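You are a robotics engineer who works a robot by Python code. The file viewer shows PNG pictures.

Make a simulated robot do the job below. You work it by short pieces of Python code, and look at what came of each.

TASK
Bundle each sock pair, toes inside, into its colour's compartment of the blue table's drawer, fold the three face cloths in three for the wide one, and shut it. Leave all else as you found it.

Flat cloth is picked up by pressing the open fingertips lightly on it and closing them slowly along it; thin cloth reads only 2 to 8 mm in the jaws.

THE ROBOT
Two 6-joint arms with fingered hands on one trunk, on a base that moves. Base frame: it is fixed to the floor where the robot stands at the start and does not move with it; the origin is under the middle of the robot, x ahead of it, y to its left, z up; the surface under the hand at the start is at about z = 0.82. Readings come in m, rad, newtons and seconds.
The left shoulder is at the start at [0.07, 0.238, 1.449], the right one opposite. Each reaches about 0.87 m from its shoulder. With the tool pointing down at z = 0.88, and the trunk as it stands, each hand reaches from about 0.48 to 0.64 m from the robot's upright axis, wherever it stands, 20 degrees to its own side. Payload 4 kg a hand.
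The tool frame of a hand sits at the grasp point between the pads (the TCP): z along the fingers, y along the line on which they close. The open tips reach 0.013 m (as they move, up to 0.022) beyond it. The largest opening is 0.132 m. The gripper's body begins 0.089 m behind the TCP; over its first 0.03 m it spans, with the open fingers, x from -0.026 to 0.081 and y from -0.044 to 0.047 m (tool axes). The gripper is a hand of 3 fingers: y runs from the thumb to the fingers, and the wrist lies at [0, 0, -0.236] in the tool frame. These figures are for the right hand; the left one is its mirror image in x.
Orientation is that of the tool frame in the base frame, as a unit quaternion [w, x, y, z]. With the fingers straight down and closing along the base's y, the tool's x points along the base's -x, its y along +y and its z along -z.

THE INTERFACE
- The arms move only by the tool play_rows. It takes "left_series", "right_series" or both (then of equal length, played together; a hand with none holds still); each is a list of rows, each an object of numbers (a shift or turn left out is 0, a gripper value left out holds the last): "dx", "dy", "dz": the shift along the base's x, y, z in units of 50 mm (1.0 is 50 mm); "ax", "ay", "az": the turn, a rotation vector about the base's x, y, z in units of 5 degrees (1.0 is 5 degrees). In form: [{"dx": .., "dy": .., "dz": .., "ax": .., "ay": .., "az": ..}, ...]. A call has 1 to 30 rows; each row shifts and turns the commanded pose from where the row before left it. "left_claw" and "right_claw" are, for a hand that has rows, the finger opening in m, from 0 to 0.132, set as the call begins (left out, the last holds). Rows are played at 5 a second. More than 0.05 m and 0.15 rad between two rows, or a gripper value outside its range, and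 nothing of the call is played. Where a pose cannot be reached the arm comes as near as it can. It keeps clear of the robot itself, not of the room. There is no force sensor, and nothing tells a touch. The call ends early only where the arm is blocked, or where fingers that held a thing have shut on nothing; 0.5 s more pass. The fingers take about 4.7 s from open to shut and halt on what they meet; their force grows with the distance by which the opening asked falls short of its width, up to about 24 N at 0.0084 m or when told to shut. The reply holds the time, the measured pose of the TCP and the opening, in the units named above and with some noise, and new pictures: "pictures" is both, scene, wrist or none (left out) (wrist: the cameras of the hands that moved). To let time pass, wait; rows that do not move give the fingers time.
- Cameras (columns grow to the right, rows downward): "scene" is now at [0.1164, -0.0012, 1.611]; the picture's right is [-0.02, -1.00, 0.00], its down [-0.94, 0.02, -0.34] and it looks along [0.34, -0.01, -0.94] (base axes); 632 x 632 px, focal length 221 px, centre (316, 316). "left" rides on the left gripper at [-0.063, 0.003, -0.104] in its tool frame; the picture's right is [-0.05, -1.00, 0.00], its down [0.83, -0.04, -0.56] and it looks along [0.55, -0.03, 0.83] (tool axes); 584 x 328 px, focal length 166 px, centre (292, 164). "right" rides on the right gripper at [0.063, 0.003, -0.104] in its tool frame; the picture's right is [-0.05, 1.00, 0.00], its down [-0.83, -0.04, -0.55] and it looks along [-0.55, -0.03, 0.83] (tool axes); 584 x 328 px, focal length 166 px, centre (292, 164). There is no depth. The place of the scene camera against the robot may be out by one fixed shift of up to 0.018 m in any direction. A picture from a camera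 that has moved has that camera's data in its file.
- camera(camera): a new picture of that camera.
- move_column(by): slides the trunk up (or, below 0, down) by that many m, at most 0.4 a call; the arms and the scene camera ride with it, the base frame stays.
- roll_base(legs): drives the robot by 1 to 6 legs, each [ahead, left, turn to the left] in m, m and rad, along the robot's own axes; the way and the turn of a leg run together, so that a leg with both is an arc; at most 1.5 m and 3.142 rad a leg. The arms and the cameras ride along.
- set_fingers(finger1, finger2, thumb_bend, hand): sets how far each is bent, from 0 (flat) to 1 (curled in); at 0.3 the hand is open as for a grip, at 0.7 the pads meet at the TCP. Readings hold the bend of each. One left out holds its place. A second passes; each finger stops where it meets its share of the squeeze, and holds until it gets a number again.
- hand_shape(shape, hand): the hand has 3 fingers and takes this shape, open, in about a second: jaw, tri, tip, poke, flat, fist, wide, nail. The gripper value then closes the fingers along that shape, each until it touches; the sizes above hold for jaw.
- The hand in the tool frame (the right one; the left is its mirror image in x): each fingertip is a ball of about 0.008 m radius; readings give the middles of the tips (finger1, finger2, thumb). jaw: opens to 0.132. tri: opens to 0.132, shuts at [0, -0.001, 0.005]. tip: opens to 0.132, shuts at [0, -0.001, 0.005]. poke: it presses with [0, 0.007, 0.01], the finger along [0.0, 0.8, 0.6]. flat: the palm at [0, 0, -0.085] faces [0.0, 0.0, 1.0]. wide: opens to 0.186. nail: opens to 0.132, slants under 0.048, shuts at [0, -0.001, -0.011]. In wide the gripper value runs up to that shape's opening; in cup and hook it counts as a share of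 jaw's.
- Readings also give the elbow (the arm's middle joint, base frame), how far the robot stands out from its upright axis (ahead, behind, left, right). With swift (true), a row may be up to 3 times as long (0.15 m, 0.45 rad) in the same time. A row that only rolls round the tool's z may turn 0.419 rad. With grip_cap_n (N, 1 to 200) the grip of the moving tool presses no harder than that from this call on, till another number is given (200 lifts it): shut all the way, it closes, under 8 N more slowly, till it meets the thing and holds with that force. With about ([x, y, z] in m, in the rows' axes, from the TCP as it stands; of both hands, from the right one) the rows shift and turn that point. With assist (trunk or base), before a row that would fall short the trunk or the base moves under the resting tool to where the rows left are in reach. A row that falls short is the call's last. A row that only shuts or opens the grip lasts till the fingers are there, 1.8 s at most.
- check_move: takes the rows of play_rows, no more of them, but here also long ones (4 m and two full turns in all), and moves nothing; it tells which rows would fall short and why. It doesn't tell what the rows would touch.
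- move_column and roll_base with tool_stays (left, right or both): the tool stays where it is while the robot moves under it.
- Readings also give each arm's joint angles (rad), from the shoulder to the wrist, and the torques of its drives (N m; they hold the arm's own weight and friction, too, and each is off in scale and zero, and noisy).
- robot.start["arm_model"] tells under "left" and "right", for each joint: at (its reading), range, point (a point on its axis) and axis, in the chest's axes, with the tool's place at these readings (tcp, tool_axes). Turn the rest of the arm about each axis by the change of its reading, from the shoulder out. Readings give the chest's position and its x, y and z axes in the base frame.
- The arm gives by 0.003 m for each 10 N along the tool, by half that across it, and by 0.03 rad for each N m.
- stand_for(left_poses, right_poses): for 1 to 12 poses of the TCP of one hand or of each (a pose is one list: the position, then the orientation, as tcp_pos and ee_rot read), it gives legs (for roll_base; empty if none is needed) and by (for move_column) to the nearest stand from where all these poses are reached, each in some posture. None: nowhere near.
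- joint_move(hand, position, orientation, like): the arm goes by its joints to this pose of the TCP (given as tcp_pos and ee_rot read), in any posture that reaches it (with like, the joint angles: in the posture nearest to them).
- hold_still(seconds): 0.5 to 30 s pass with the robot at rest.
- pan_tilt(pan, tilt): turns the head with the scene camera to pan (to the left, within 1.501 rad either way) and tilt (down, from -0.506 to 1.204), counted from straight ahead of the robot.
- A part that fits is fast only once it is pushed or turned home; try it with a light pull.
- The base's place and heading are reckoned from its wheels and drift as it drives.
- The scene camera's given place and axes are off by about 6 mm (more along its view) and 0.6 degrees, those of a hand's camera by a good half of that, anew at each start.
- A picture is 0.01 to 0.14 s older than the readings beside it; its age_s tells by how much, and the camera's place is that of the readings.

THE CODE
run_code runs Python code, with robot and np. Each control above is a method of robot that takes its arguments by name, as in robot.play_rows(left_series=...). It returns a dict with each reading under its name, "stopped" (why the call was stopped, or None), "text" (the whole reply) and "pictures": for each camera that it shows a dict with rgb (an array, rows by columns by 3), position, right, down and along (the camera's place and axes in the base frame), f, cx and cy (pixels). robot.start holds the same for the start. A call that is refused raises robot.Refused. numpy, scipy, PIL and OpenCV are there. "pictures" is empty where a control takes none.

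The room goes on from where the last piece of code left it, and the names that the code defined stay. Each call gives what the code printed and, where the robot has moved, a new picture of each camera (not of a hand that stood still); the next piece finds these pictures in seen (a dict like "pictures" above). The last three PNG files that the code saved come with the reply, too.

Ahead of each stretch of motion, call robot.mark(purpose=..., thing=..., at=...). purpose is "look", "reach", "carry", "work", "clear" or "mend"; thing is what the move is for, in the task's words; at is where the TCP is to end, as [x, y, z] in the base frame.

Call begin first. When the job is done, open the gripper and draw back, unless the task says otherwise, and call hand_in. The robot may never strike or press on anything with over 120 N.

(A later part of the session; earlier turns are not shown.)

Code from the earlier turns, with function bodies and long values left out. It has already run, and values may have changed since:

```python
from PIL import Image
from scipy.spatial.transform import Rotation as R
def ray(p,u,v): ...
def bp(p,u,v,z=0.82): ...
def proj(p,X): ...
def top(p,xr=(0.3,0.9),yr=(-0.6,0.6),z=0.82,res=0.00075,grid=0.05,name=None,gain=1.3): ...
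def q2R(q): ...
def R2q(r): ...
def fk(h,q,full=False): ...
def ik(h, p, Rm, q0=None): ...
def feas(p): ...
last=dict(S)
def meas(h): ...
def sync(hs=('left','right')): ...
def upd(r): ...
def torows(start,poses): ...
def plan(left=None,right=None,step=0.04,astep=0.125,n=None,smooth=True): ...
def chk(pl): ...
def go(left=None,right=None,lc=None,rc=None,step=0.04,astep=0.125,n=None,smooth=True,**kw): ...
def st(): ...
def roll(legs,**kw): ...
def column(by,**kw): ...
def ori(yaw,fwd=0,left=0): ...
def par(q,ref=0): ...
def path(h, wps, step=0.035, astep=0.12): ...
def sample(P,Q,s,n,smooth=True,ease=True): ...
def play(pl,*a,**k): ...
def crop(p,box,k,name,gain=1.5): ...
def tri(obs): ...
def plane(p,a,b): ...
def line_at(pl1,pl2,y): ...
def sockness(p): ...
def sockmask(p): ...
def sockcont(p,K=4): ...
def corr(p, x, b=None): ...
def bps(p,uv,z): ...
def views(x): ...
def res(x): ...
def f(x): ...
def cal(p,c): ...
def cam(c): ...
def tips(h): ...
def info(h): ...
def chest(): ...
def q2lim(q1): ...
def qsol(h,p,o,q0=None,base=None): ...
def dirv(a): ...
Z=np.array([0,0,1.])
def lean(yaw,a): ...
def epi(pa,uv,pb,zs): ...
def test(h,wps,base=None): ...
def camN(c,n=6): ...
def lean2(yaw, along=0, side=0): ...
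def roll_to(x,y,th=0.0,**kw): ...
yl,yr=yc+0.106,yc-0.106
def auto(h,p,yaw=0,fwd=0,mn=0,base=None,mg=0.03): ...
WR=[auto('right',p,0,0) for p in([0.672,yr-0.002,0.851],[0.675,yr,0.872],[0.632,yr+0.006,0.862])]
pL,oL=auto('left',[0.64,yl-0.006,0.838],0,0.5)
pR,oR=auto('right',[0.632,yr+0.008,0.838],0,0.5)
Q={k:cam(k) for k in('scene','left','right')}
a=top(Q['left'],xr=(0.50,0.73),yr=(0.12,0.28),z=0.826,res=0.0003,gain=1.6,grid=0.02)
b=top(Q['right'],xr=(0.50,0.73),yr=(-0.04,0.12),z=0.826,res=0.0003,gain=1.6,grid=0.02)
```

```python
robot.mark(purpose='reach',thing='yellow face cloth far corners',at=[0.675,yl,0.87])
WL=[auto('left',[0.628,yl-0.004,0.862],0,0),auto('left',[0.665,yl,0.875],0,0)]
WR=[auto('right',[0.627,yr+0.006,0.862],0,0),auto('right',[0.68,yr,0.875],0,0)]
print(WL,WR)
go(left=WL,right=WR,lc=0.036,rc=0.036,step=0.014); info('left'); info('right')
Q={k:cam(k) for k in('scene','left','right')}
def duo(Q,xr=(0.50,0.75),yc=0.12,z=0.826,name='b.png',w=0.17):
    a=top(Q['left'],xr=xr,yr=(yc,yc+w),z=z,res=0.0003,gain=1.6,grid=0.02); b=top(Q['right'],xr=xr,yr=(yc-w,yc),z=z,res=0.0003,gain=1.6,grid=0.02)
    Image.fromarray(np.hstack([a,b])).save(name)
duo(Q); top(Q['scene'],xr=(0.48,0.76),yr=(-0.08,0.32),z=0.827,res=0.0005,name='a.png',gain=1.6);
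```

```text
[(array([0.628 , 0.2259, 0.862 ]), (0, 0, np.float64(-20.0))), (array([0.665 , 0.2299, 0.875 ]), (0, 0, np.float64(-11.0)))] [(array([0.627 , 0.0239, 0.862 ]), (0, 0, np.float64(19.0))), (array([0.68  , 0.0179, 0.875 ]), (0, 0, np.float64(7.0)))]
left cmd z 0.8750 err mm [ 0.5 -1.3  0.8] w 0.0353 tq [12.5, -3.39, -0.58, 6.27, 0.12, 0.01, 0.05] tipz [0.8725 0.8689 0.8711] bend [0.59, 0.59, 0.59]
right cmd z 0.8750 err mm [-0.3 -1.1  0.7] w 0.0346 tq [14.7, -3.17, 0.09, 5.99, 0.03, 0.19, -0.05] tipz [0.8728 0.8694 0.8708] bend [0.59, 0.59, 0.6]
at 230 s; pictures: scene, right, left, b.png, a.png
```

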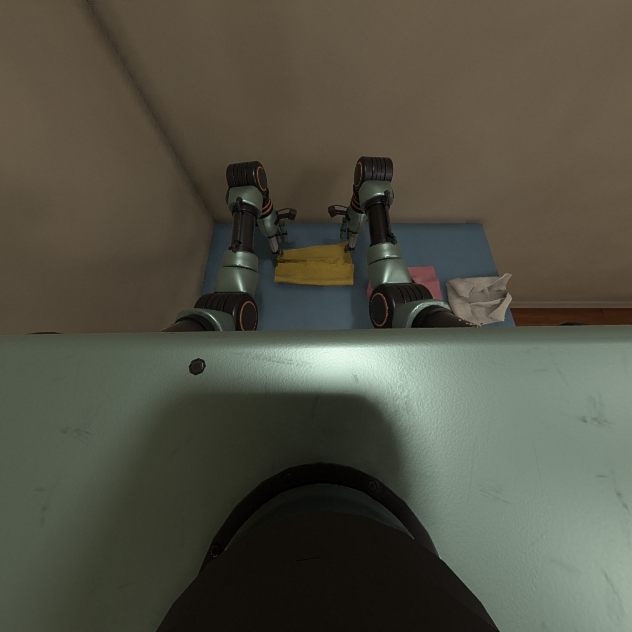

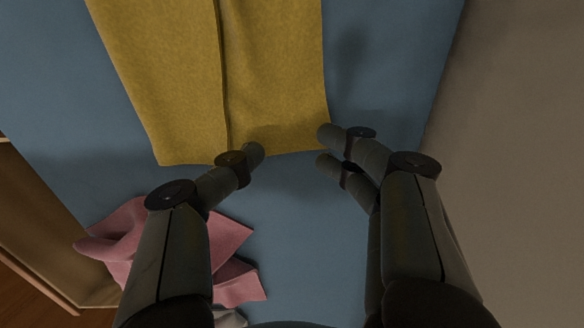

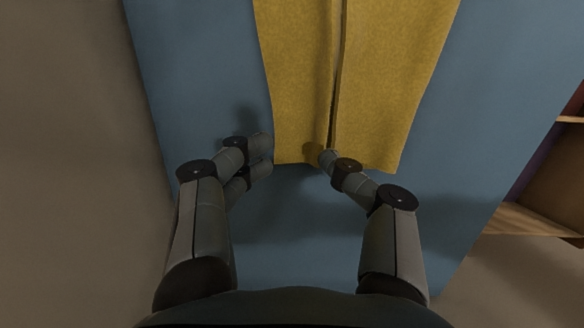

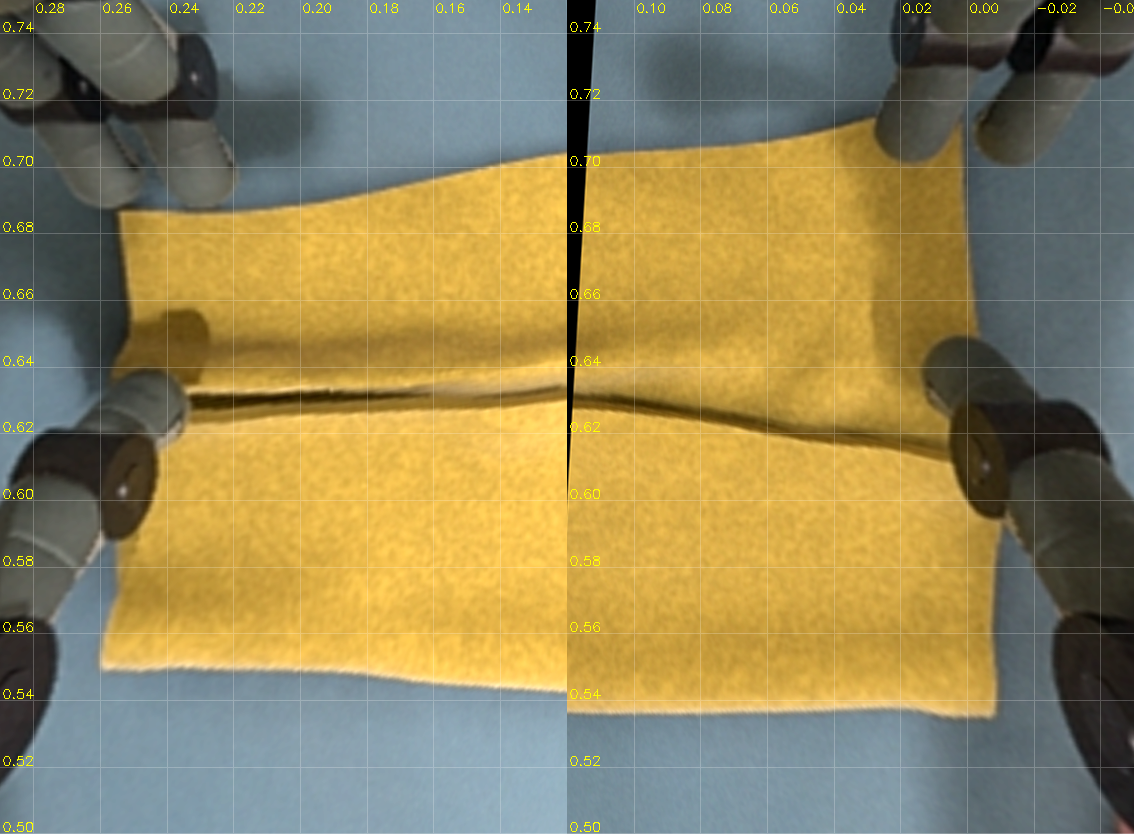

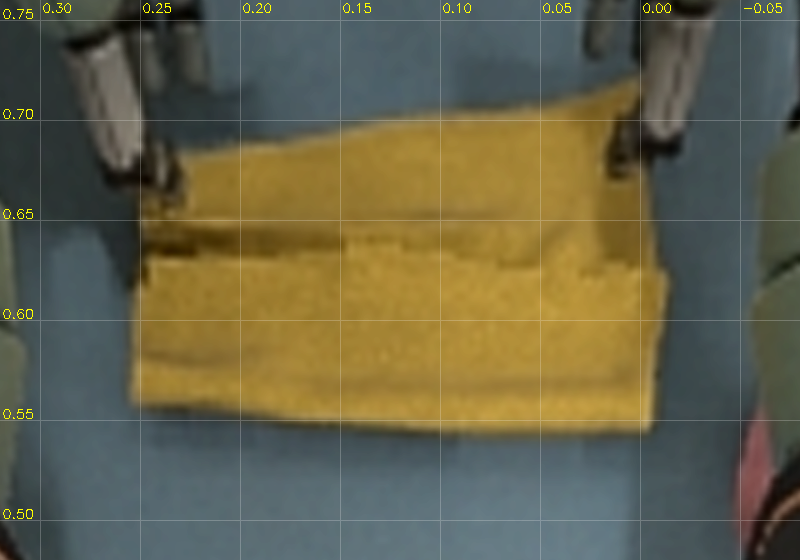

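```python
pL,oL=auto('left',[0.672,0.233,0.8355],0,-2); pR,oR=auto('right',[0.699,0.021,0.8355],-6,-2,mn=3)
test('left',[(pL,oL)]); test('right',[(pR,oR)])
go(left=[(pL+Z*0.015,oL),(pL,oL)],right=[(pR+Z*0.015,oR),(pR,oR)],lc=0.031,rc=0.031,step=0.012); info('left'); info('right')
go(left=[(pL-[0.012,0,0],None)],right=[(pR-[0.012,-0.001,0],None)],lc=0,rc=0,n=6); info('left'); info('right'); print(last['left_fingertips'],last['right_fingertips'])
Q={k:cam(k) for k in('scene','left','right')}
a=crop(Q['left'],(200,90,420,210),4,None,1.7); b=crop(Q['right'],(170,90,390,210),4,None,1.7)
Image.fromarray(np.vstack([a,b])).save('a.png')
```

```text
ok  [0.672 0.233 0.836] [ 0. -2. -6.] [ 0.6  -0.21  0.    1.05 -0.07 -1.68  0.11] 0.0
ok  [0.699 0.021 0.836] [-6. -2.  3.] [ 0.72 -0.22  0.    0.85 -0.11 -1.6   0.26] 0.0
left cmd z 0.8355 err mm [-0.2 -1.4  2.1] w 0.0323 tq [12.73, -2.24, -0.45, 4.94, 0.17, 0.14, 0.03] tipz [0.8331 0.8303 0.8348] bend [0.61, 0.61, 0.6]
right cmd z 0.8355 err mm [ 0.  -0.2  1.6] w 0.0315 tq [13.69, -2.72, 0.21, 5.24, 0.02, 0.04, -0.09] tipz [0.8304 0.8311 0.834 ] bend [0.6, 0.61, 0.6]
left cmd z 0.8355 err mm [ 0.3 -1.4  2.1] w 0.0015 tq [11.91, -2.75, -0.64, 4.63, 0.03, 0.24, 0.06] tipz [0.8329 0.8309 0.8341] bend [0.7, 0.69, 0.69]
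right cmd z 0.8355 err mm [-0.1 -0.6  2.7] w 0.0 tq [11.37, -3.59, 0.01, 4.48, 0.02, -0.23, -0.06] tipz [0.8313 0.8318 0.8334] bend [0.7, 0.69, 0.7]
[[-0.0122, 0.0076, 0.0058], [0.012, 0.0092, 0.0051], [0.0005, -0.0109, 0.0039]] [[0.0119, 0.0062, 0.0072], [-0.0127, 0.0086, 0.0055], [0.0, -0.0093, 0.0052]]
at 233 s; pictures: scene, right, left, a.png
```

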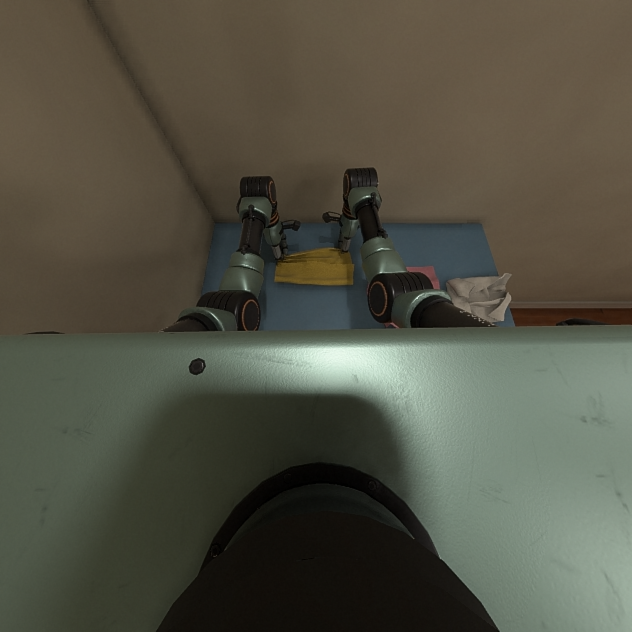

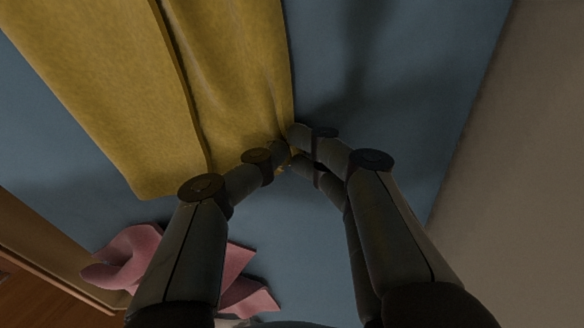

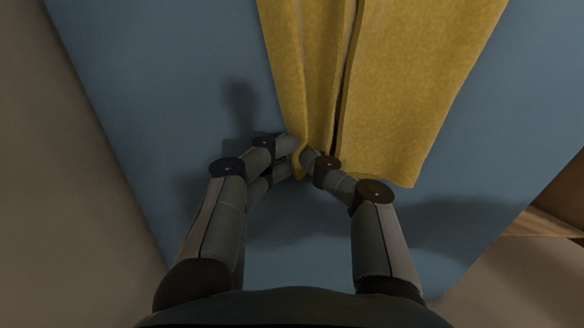

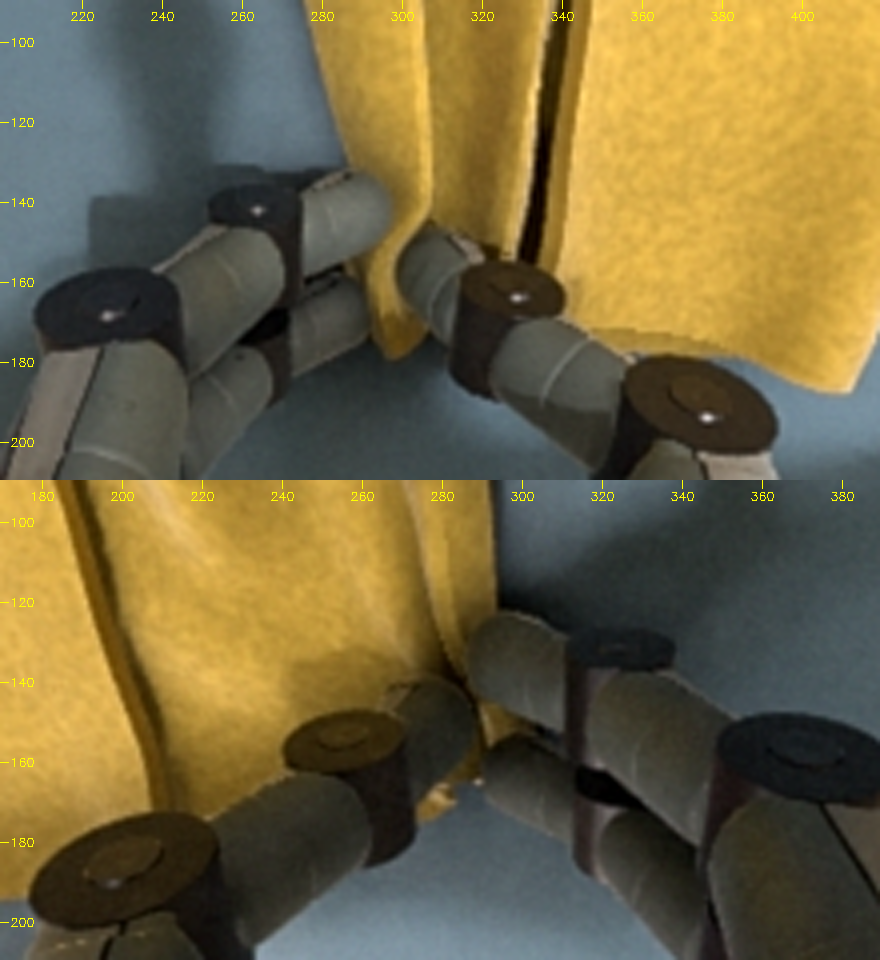

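```python
robot.mark(purpose='work',thing='yellow face cloth',at=[0.595,0.233,0.85])
WL=[auto('left',[0.68,0.233,0.846],0,0),auto('left',[0.688,0.233,0.856],0,3)]
WR=[auto('right',[0.686,0.022,0.846],-3,0),auto('right',[0.68,0.022,0.857],0,3)]
go(left=WL,right=WR,step=0.008); info('left'); info('right'); print(last['left_fingertips'],last['right_fingertips'])
Q={k:cam(k) for k in('scene','left','right')}
top(Q['scene'],xr=(0.48,0.76),yr=(-0.08,0.32),z=0.827,res=0.0005,name='a.png',gain=1.6); duo(Q)
```

```text
left cmd z 0.8560 err mm [ 0.3 -0.8  0.7] w 0.0 tq [13.52, -2.74, -0.51, 5.81, 0.13, 0.16, 0.09] tipz [0.8527 0.8505 0.8522] bend [0.72, 0.72, 0.68]
right cmd z 0.8570 err mm [-1.  -0.5  0.3] w 0.0 tq [14.33, -2.61, 0.03, 5.97, 0.17, 0.15, -0.03] tipz [0.8566 0.8521 0.8571] bend [0.74, 0.73, 0.73]
[[-0.0114, 0.0017, 0.0057], [0.0121, 0.0037, 0.0048], [0.0005, -0.0109, 0.0039]] [[0.0122, -0.004, 0.0026], [-0.0123, -0.0003, 0.0031], [0.0006, 0.0028, 0.0005]]
at 237 s; pictures: scene, right, left, a.png, b.png
```

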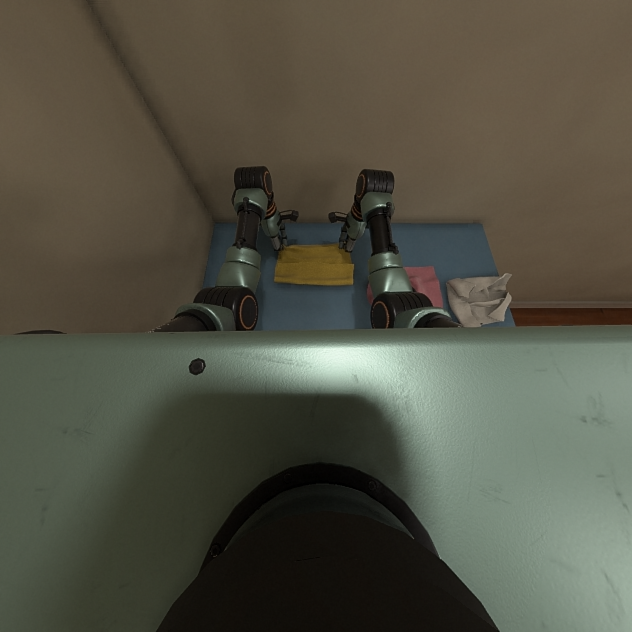

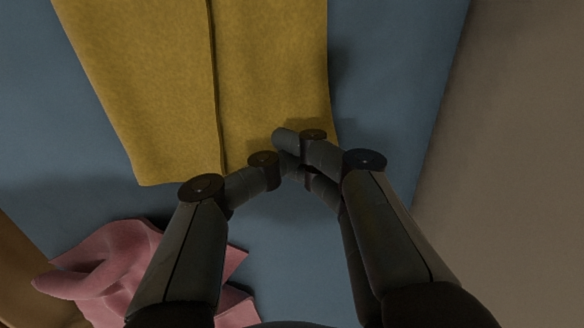

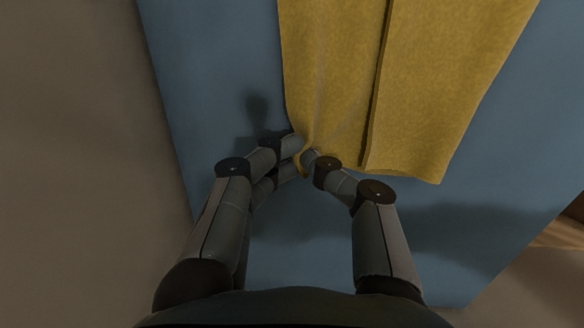

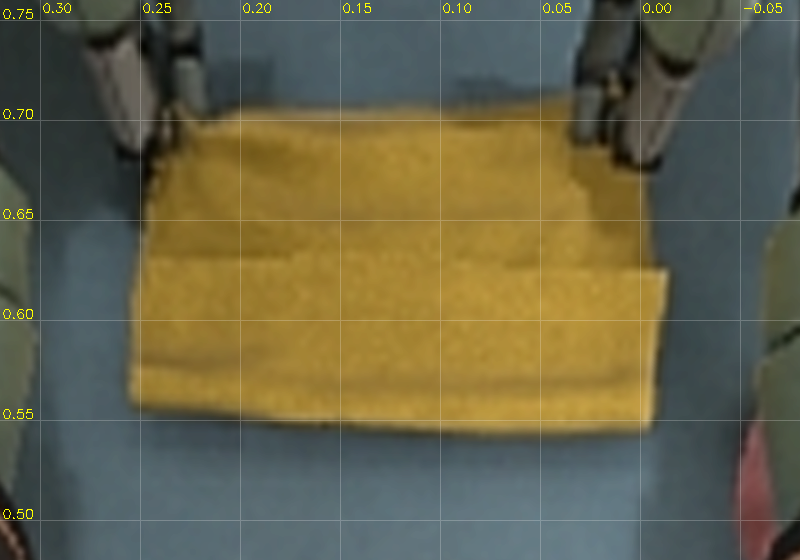

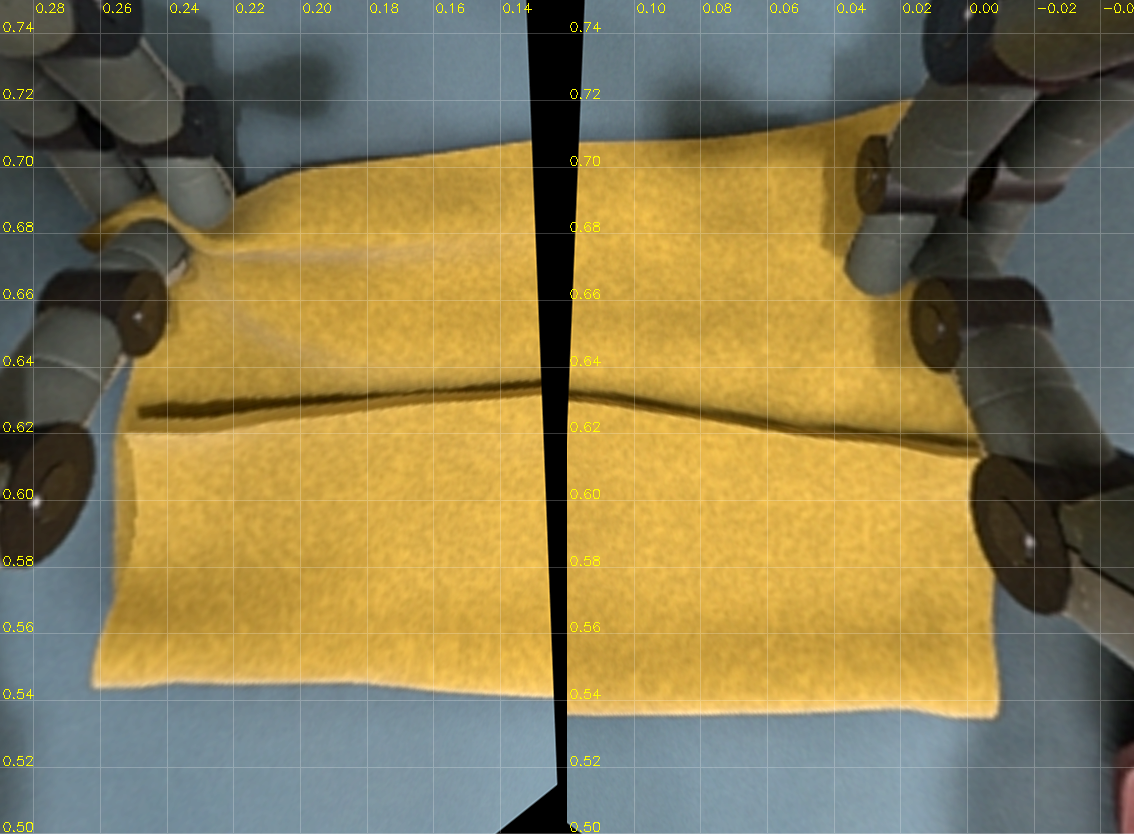

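```python
robot.mark(purpose='mend',thing='yellow face cloth',at=[0.689,0.023,0.835])
pR,oR=auto('right',[0.689,0.023,0.835],-8,0,mn=3); print(oR)
go(right=[(pR+Z*0.014,oR)],rc=0.039,n=6); go(right=[(pR,oR)],n=2); info('right')
go(right=[(pR-[0.015,-0.002,0],None)],rc=0,n=7); info('right'); print(last['right_fingertips'])
Q={k:cam(k) for k in('right',)}
crop(Q['right'],(170,90,390,210),5,'a.png',1.9);
```

```text
(-8, 0, np.float64(5.0))
right cmd z 0.8350 err mm [ 0.2 -0.6  2.5] w 0.0384 tq [12.31, -3.39, 0.1, 5.21, -0.11, -0.02, -0.06] tipz [0.8331 0.8306 0.8332] bend [0.58, 0.58, 0.58]
right cmd z 0.8350 err mm [ 0.5 -0.5  3.2] w 0.0 tq [11.11, -3.57, 0.11, 4.18, 0.1, -0.2, -0.04] tipz [0.8321 0.8306 0.8321] bend [0.68, 0.68, 0.7]
[[0.0123, 0.0085, 0.0071], [-0.0116, 0.0111, 0.0065], [0.0001, -0.0072, 0.0062]]
at 244 s; pictures: scene, right, a.png
```

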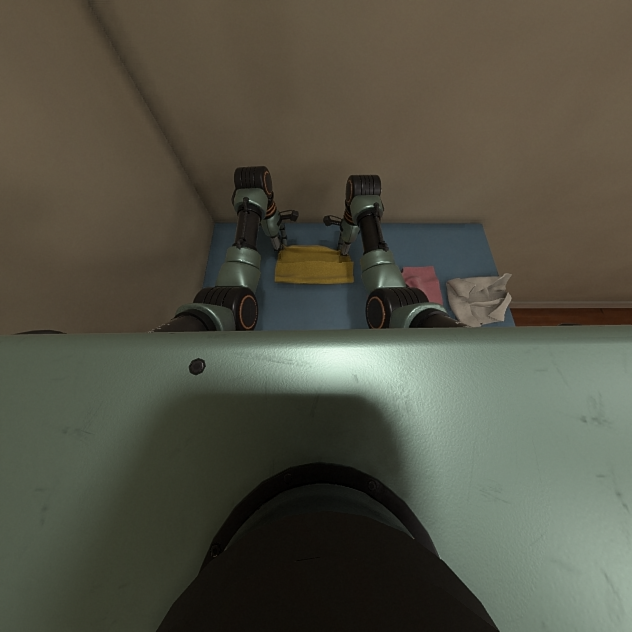

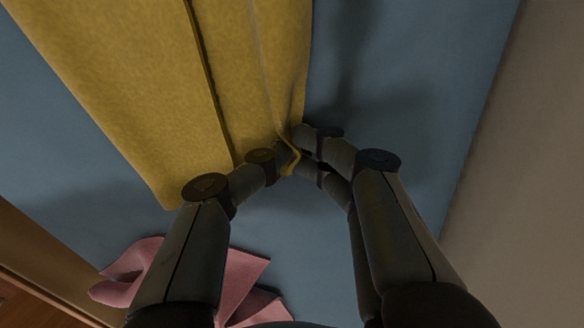

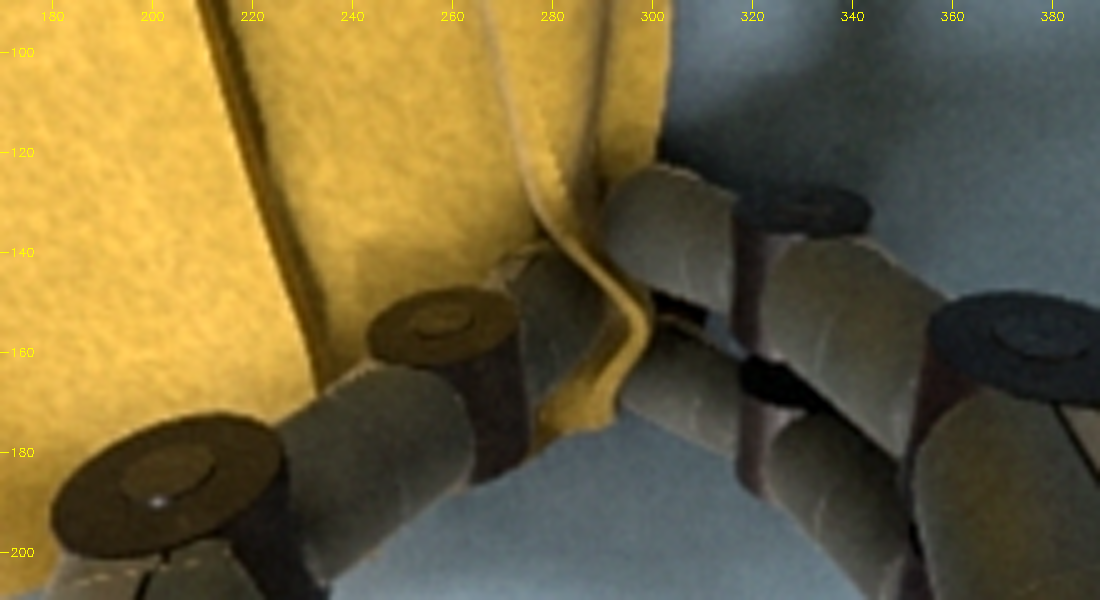

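```python
robot.mark(purpose='work',thing='yellow face cloth',at=[0.598,0.233,0.858])
WL=[auto('left',p,0,f) for p,f in[([0.672,0.233,0.868],10),([0.635,0.233,0.877],26),([0.598,0.234,0.86],42)]]
WR=[auto('right',p,0,f) for p,f in[([0.664,0.022,0.857],10),([0.636,0.021,0.87],26),([0.605,0.020,0.858],42)]]
test('left',WL); test('right',WR)
go(left=WL,right=WR,step=0.012,astep=0.075); info('left'); info('right'); print(last['left_fingertips'],last['right_fingertips'])
Q={k:cam(k) for k in('scene','left','right')}
top(Q['scene'],xr=(0.48,0.76),yr=(-0.08,0.32),z=0.83,res=0.0005,name='a.png',gain=1.6); duo(Q,z=0.83)
```

```text
ok  [0.672 0.233 0.868] [  0.  10. -17.] [ 0.42 -0.16  0.    1.41  0.14 -1.64  0.06] 0.0
ok  [0.635 0.233 0.877] [  0.  26. -25.] [ 0.1  -0.12  0.    1.77  0.32 -1.42 -0.  ] 0.0
ok  [0.598 0.234 0.86 ] [  0.  42. -28.] [-0.2  -0.11  0.    1.9   0.46 -1.01 -0.18] 0.0
ok  [0.664 0.022 0.857] [ 0. 10. 19.] [ 0.37 -0.14  0.    1.43  0.19 -1.61  0.08] 0.0
ok  [0.636 0.021 0.87 ] [ 0. 26. 26.] [ 0.09 -0.11  0.    1.76  0.33 -1.39  0.01] 0.0
ok  [0.605 0.02  0.858] [ 0. 42. 29.] [-0.19 -0.11  0.    1.88  0.47 -0.99 -0.17] 0.0
left cmd z 0.8600 err mm [ 0.2 -0.7  0.7] w 0.0 tq [4.37, -1.86, -0.71, 6.37, 0.33, 0.5, 0.1] tipz [0.863  0.8547 0.8529] bend [0.72, 0.71, 0.68]
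right cmd z 0.8580 err mm [-0.1 -1.   0.7] w 0.0 tq [4.73, -2.29, 0.05, 7.04, 0.23, 0.52, -0.09] tipz [0.8651 0.8565 0.8527] bend [0.69, 0.7, 0.7]
[[-0.0114, 0.0017, 0.0057], [0.0114, 0.0037, 0.0055], [0.0, -0.0095, 0.0026]] [[0.0123, 0.0085, 0.0071], [-0.0113, 0.0087, 0.0045], [0.0005, -0.0059, 0.0038]]
at 251 s; pictures: scene, right, left, a.png, b.png
```

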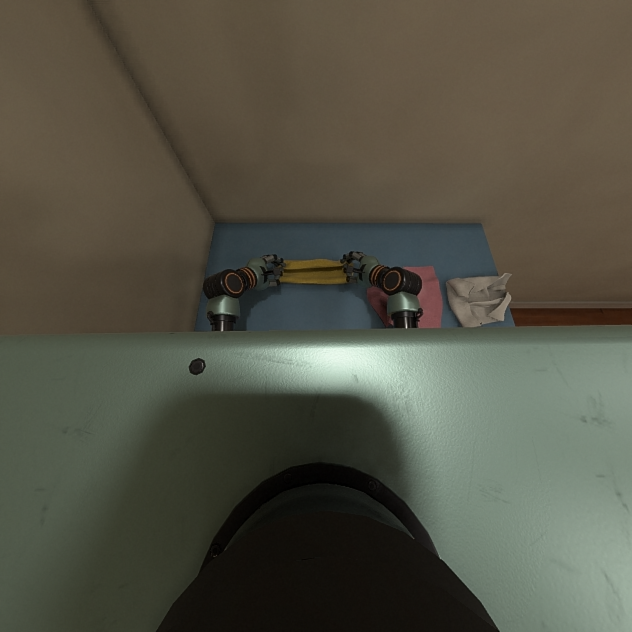

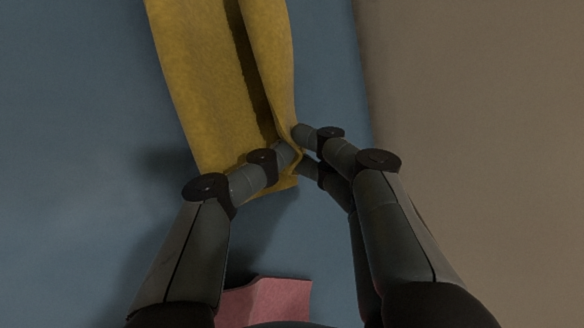

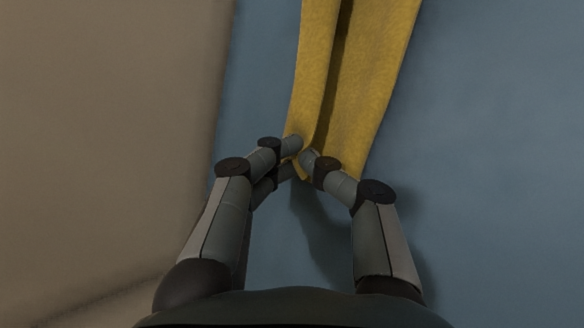

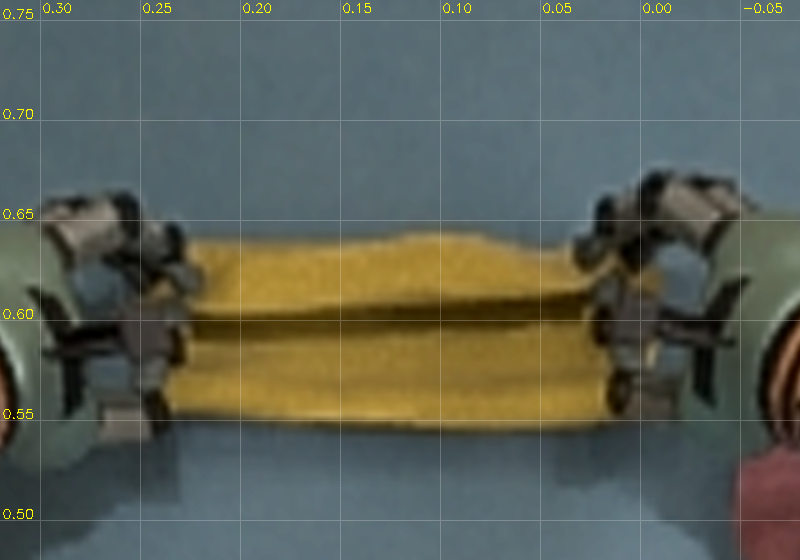

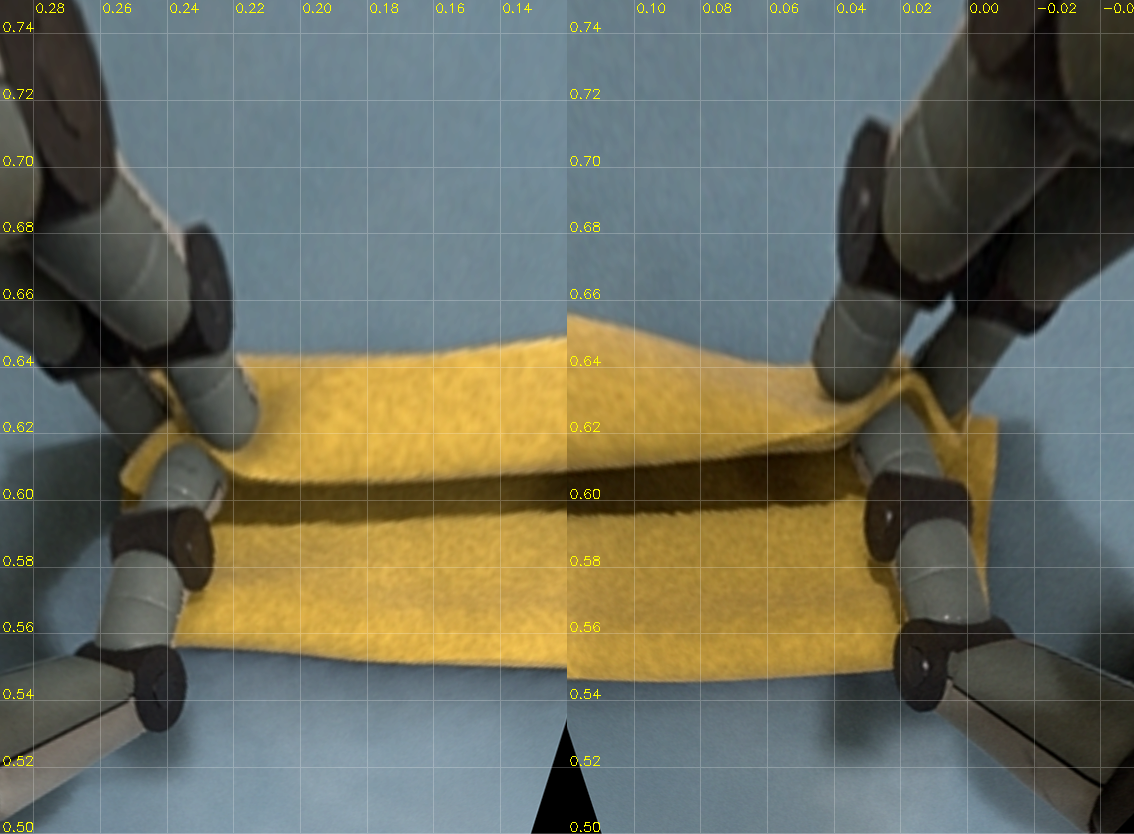

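```python
WL=[auto('left',p,0,f) for p,f in[([0.592,0.234,0.857],32),([0.565,0.234,0.857],12),([0.52,0.234,0.858],4)]]
WR=[auto('right',p,0,f) for p,f in[([0.598,0.018,0.856],32),([0.568,0.017,0.857],12),([0.52,0.017,0.858],4)]]
test('left',WL); test('right',WR)
go(left=WL,right=WR,lc=0.034,rc=0.034,step=0.012,astep=0.085); info('left'); info('right')
Q={k:cam(k) for k in('scene','left','right')}
top(Q['scene'],xr=(0.48,0.76),yr=(-0.08,0.32),z=0.833,res=0.0005,name='a.png',gain=1.6); duo(Q,z=0.833,xr=(0.48,0.70))
```

```text
ok  [0.592 0.234 0.857] [  0.  32. -26.] [-0.11 -0.12  0.    1.89  0.36 -1.24 -0.08] 0.0
ok  [0.565 0.234 0.857] [  0.  12. -25.] [ 0.05 -0.11  0.    1.83  0.33 -1.66  0.05] 0.0
ok  [0.52  0.234 0.858] [  0.   4. -25.] [ 0.01 -0.12  0.    1.88  0.33 -1.82  0.08] 0.0
ok  [0.598 0.018 0.856] [ 0. 32. 27.] [-0.1  -0.11  0.    1.88  0.38 -1.23 -0.06] 0.0
ok  [0.568 0.017 0.857] [ 0. 12. 24.] [ 0.05 -0.12  0.    1.83  0.29 -1.66  0.06] 0.0
ok  [0.52  0.017 0.858] [ 0.  4. 25.] [-0.   -0.12  0.    1.9   0.33 -1.81  0.1 ] 0.0
left cmd z 0.8580 err mm [ 0.3 -1.  -0.4] w 0.0353 tq [6.86, -1.31, -0.56, 5.88, 0.5, 0.16, 0.03] tipz [0.8598 0.8499 0.852 ] bend [0.59, 0.59, 0.59]
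right cmd z 0.8580 err mm [-0.8 -0.6  0.2] w 0.035 tq [7.15, -1.69, 0.15, 6.12, 0.36, 0.22, -0.05] tipz [0.8608 0.8503 0.8531] bend [0.59, 0.59, 0.59]
at 255 s; pictures: scene, right, left, a.png, b.png
```

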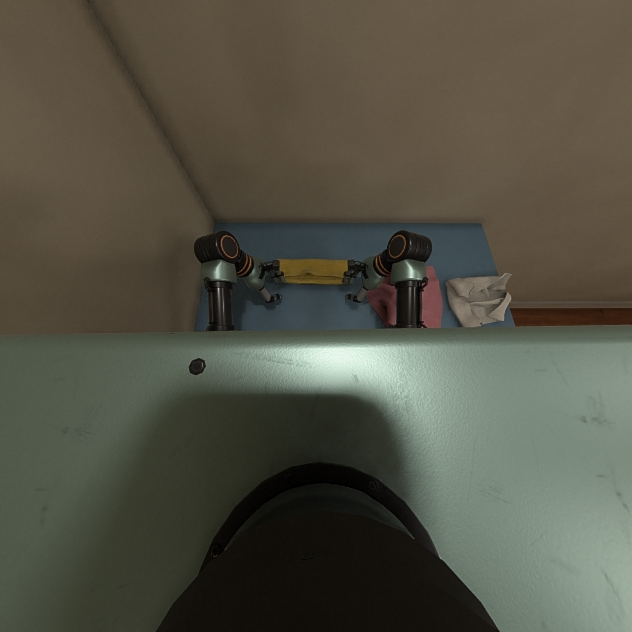

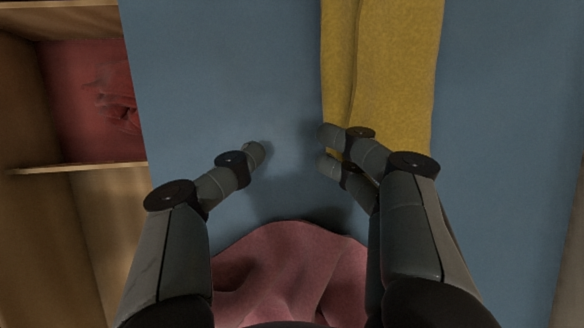

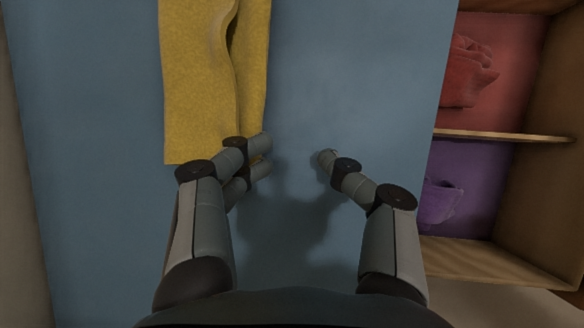

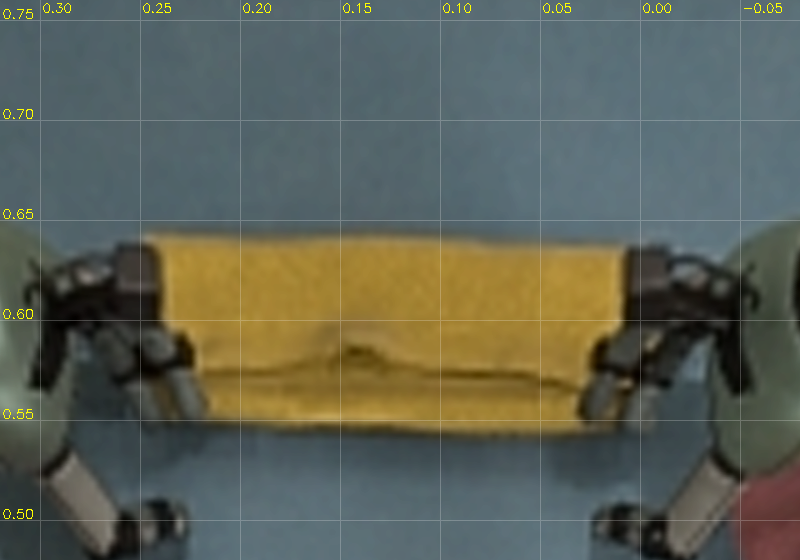

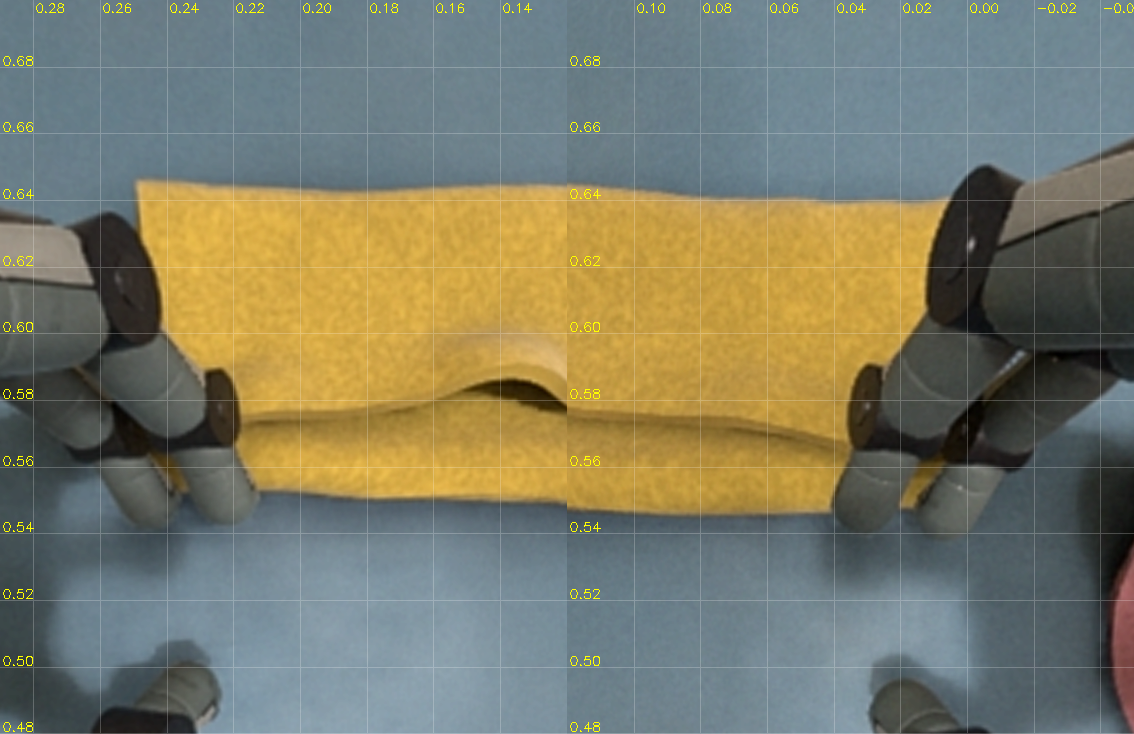

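```python
robot.mark(purpose='reach',thing='folded yellow face cloth',at=[0.598,0.23,0.84])
WL=[auto('left',[0.535,0.234,0.885],-8,4),auto('left',[0.60,0.236,0.895],-48,2,mn=10),auto('left',[0.672,0.232,0.885],-90,0,mn=10)]
WR=[auto('right',[0.535,0.015,0.885],8,4),auto('right',[0.60,0.012,0.895],48,2,mn=10),auto('right',[0.672,0.013,0.885],90,0,mn=10)]
test('left',WL); test('right',WR)
go(left=WL,right=WR,lc=0.046,rc=0.046,step=0.025,astep=0.13)
roll_to(0.017,0.124,0.0); st()
Q={k:cam(k) for k in('scene','left','right')}
top(Q['scene'],xr=(0.48,0.76),yr=(-0.08,0.32),z=0.833,res=0.0005,name='a.png',gain=1.6); duo(Q,z=0.833,xr=(0.50,0.70))
```

```text
ok  [0.535 0.234 0.885] [ -8.   4. -25.] [ 0.08 -0.12  0.    1.9   0.33 -1.89 -0.02] 0.0
ok  [0.6   0.236 0.895] [-48.   2. -21.] [ 0.31 -0.13  0.    1.65  0.25 -1.9  -0.72] 0.0
ok  [0.672 0.232 0.885] [-90.   0. -10.] [ 0.58 -0.2   0.    1.23  0.   -1.8  -1.47] 0.0
ok  [0.535 0.015 0.885] [ 8.  4. 25.] [ 0.07 -0.11  0.    1.91  0.34 -1.88 -0.  ] 0.0
ok  [0.6   0.012 0.895] [48.  2. 21.] [ 0.3  -0.12  0.    1.66  0.27 -1.9  -0.7 ] 0.0
ok  [0.672 0.013 0.885] [90.  0. 10.] [ 0.57 -0.18  0.    1.25  0.02 -1.81 -1.46] 0.0
left tcp [0.595  0.2267 0.8855] err mm [0. 0. 0.] rot err 0.0 w 0.0464 q [0.567, -0.209, 0.0, 1.253, -0.002, -1.81, -1.468]
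right tcp [0.5922 0.0092 0.8857] err mm [0. 0. 0.] rot err 0.0 w 0.046 q [0.553, -0.187, 0.0, 1.283, 0.017, -1.826, -1.459]
base [0.0153, 0.1229, 0.0] chest [0.0209, 0.122, 1.3162] t 259.6
at 260 s; pictures: scene, right, left, a.png, b.png
```

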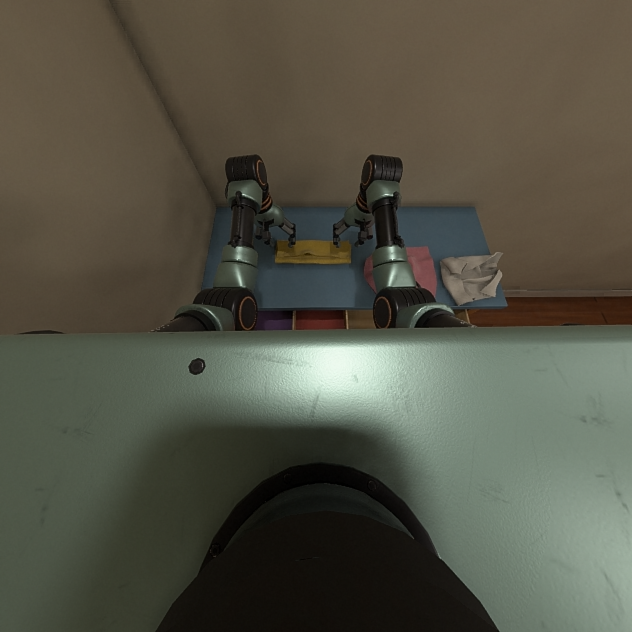

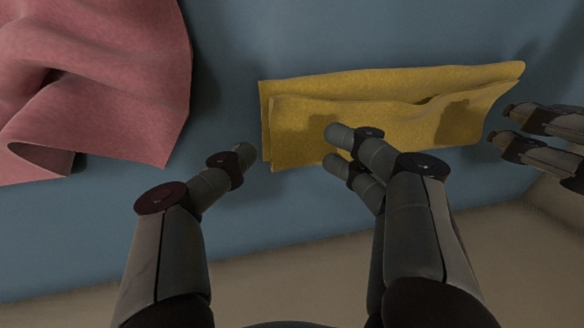

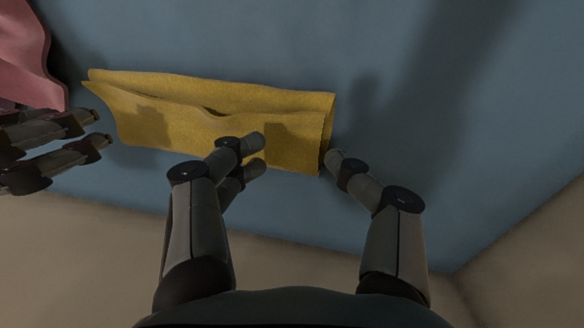

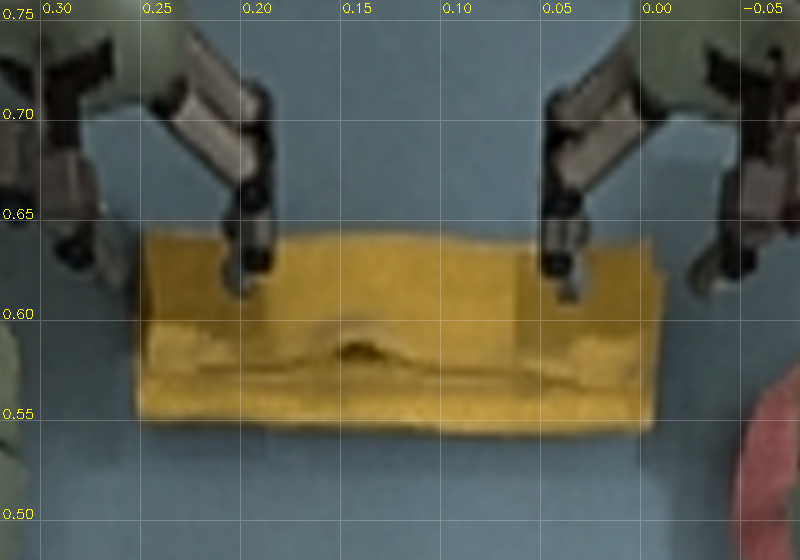

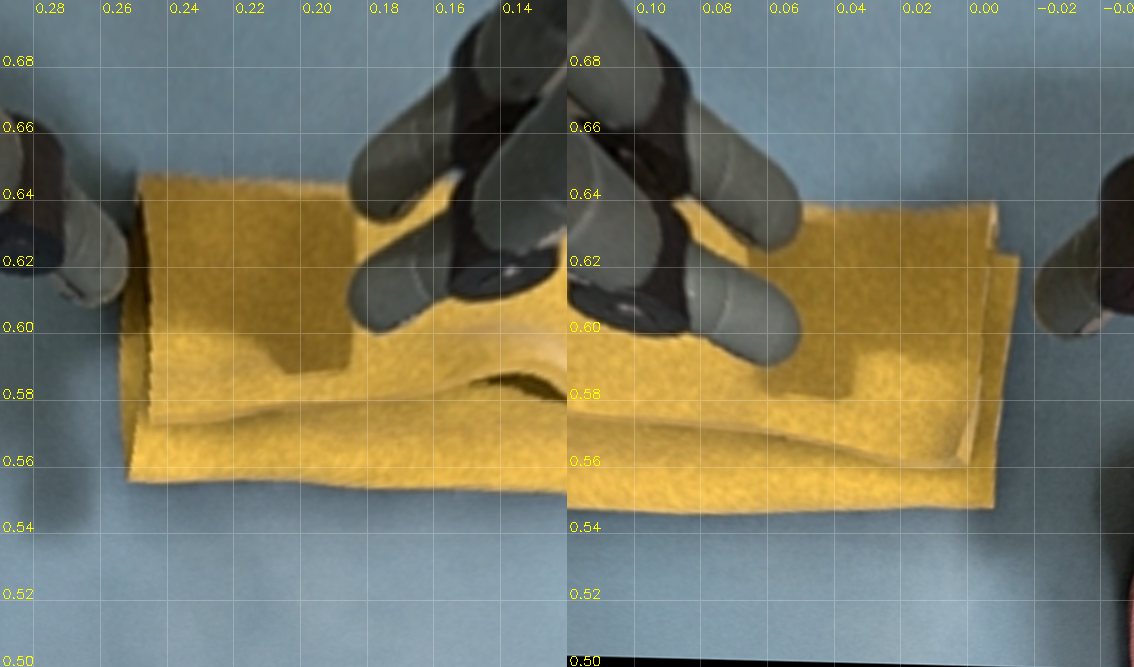

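```python
import inspect
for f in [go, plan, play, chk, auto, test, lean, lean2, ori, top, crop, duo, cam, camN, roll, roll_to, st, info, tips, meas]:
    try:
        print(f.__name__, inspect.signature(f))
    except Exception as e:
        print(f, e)
st()
S=camN('scene',4)
top(S,(0.15,0.85),(-0.6,0.5),0.825,0.0012,'top.png',1.0,0.05)
L=camN('left',3); R=camN('right',3)
from PIL import Image
Image.fromarray(np.vstack([L['rgb'],R['rgb']]).astype(np.uint8)).resize((1168,1312),Image.LANCZOS).save('wr.png')
```

```text
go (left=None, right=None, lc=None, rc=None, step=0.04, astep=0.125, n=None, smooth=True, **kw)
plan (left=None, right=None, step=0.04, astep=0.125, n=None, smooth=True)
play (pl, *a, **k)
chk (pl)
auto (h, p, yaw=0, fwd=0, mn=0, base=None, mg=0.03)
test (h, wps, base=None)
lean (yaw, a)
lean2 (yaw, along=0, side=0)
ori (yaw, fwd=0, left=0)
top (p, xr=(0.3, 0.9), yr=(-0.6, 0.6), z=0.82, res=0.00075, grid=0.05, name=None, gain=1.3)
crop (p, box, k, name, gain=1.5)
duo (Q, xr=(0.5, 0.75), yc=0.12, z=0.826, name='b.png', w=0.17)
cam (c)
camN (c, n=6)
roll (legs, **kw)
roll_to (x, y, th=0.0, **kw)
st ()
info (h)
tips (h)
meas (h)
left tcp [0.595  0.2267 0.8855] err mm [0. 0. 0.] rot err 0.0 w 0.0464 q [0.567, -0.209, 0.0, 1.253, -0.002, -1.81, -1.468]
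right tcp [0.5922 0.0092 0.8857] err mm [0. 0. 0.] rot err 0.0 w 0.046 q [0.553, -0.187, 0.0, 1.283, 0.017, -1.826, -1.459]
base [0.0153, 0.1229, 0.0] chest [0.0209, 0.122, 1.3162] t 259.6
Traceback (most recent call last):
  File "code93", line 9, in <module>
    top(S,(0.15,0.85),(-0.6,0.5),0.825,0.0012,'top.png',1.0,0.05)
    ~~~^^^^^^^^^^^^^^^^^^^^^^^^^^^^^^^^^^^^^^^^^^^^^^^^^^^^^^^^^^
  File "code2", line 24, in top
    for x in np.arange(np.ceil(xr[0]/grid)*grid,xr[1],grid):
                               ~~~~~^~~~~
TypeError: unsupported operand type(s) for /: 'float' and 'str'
at 260 s; pictures: none, as the robot has not moved
```

```python
top(S,(0.15,0.85),(-0.6,0.5),0.825,0.001,0.05,'top.png',1.2)
L=camN('left',3); R=camN('right',3)
from PIL import Image
Image.fromarray(np.vstack([L['rgb'],R['rgb']]).astype(np.uint8)).resize((1168,1312),Image.LANCZOS).save('wr.png')
Image.fromarray(S['rgb'].astype(np.uint8)).resize((1264,1264),Image.LANCZOS).save('sc.png')
```

```text
at 260 s; pictures: top.png, wr.png, sc.png
```

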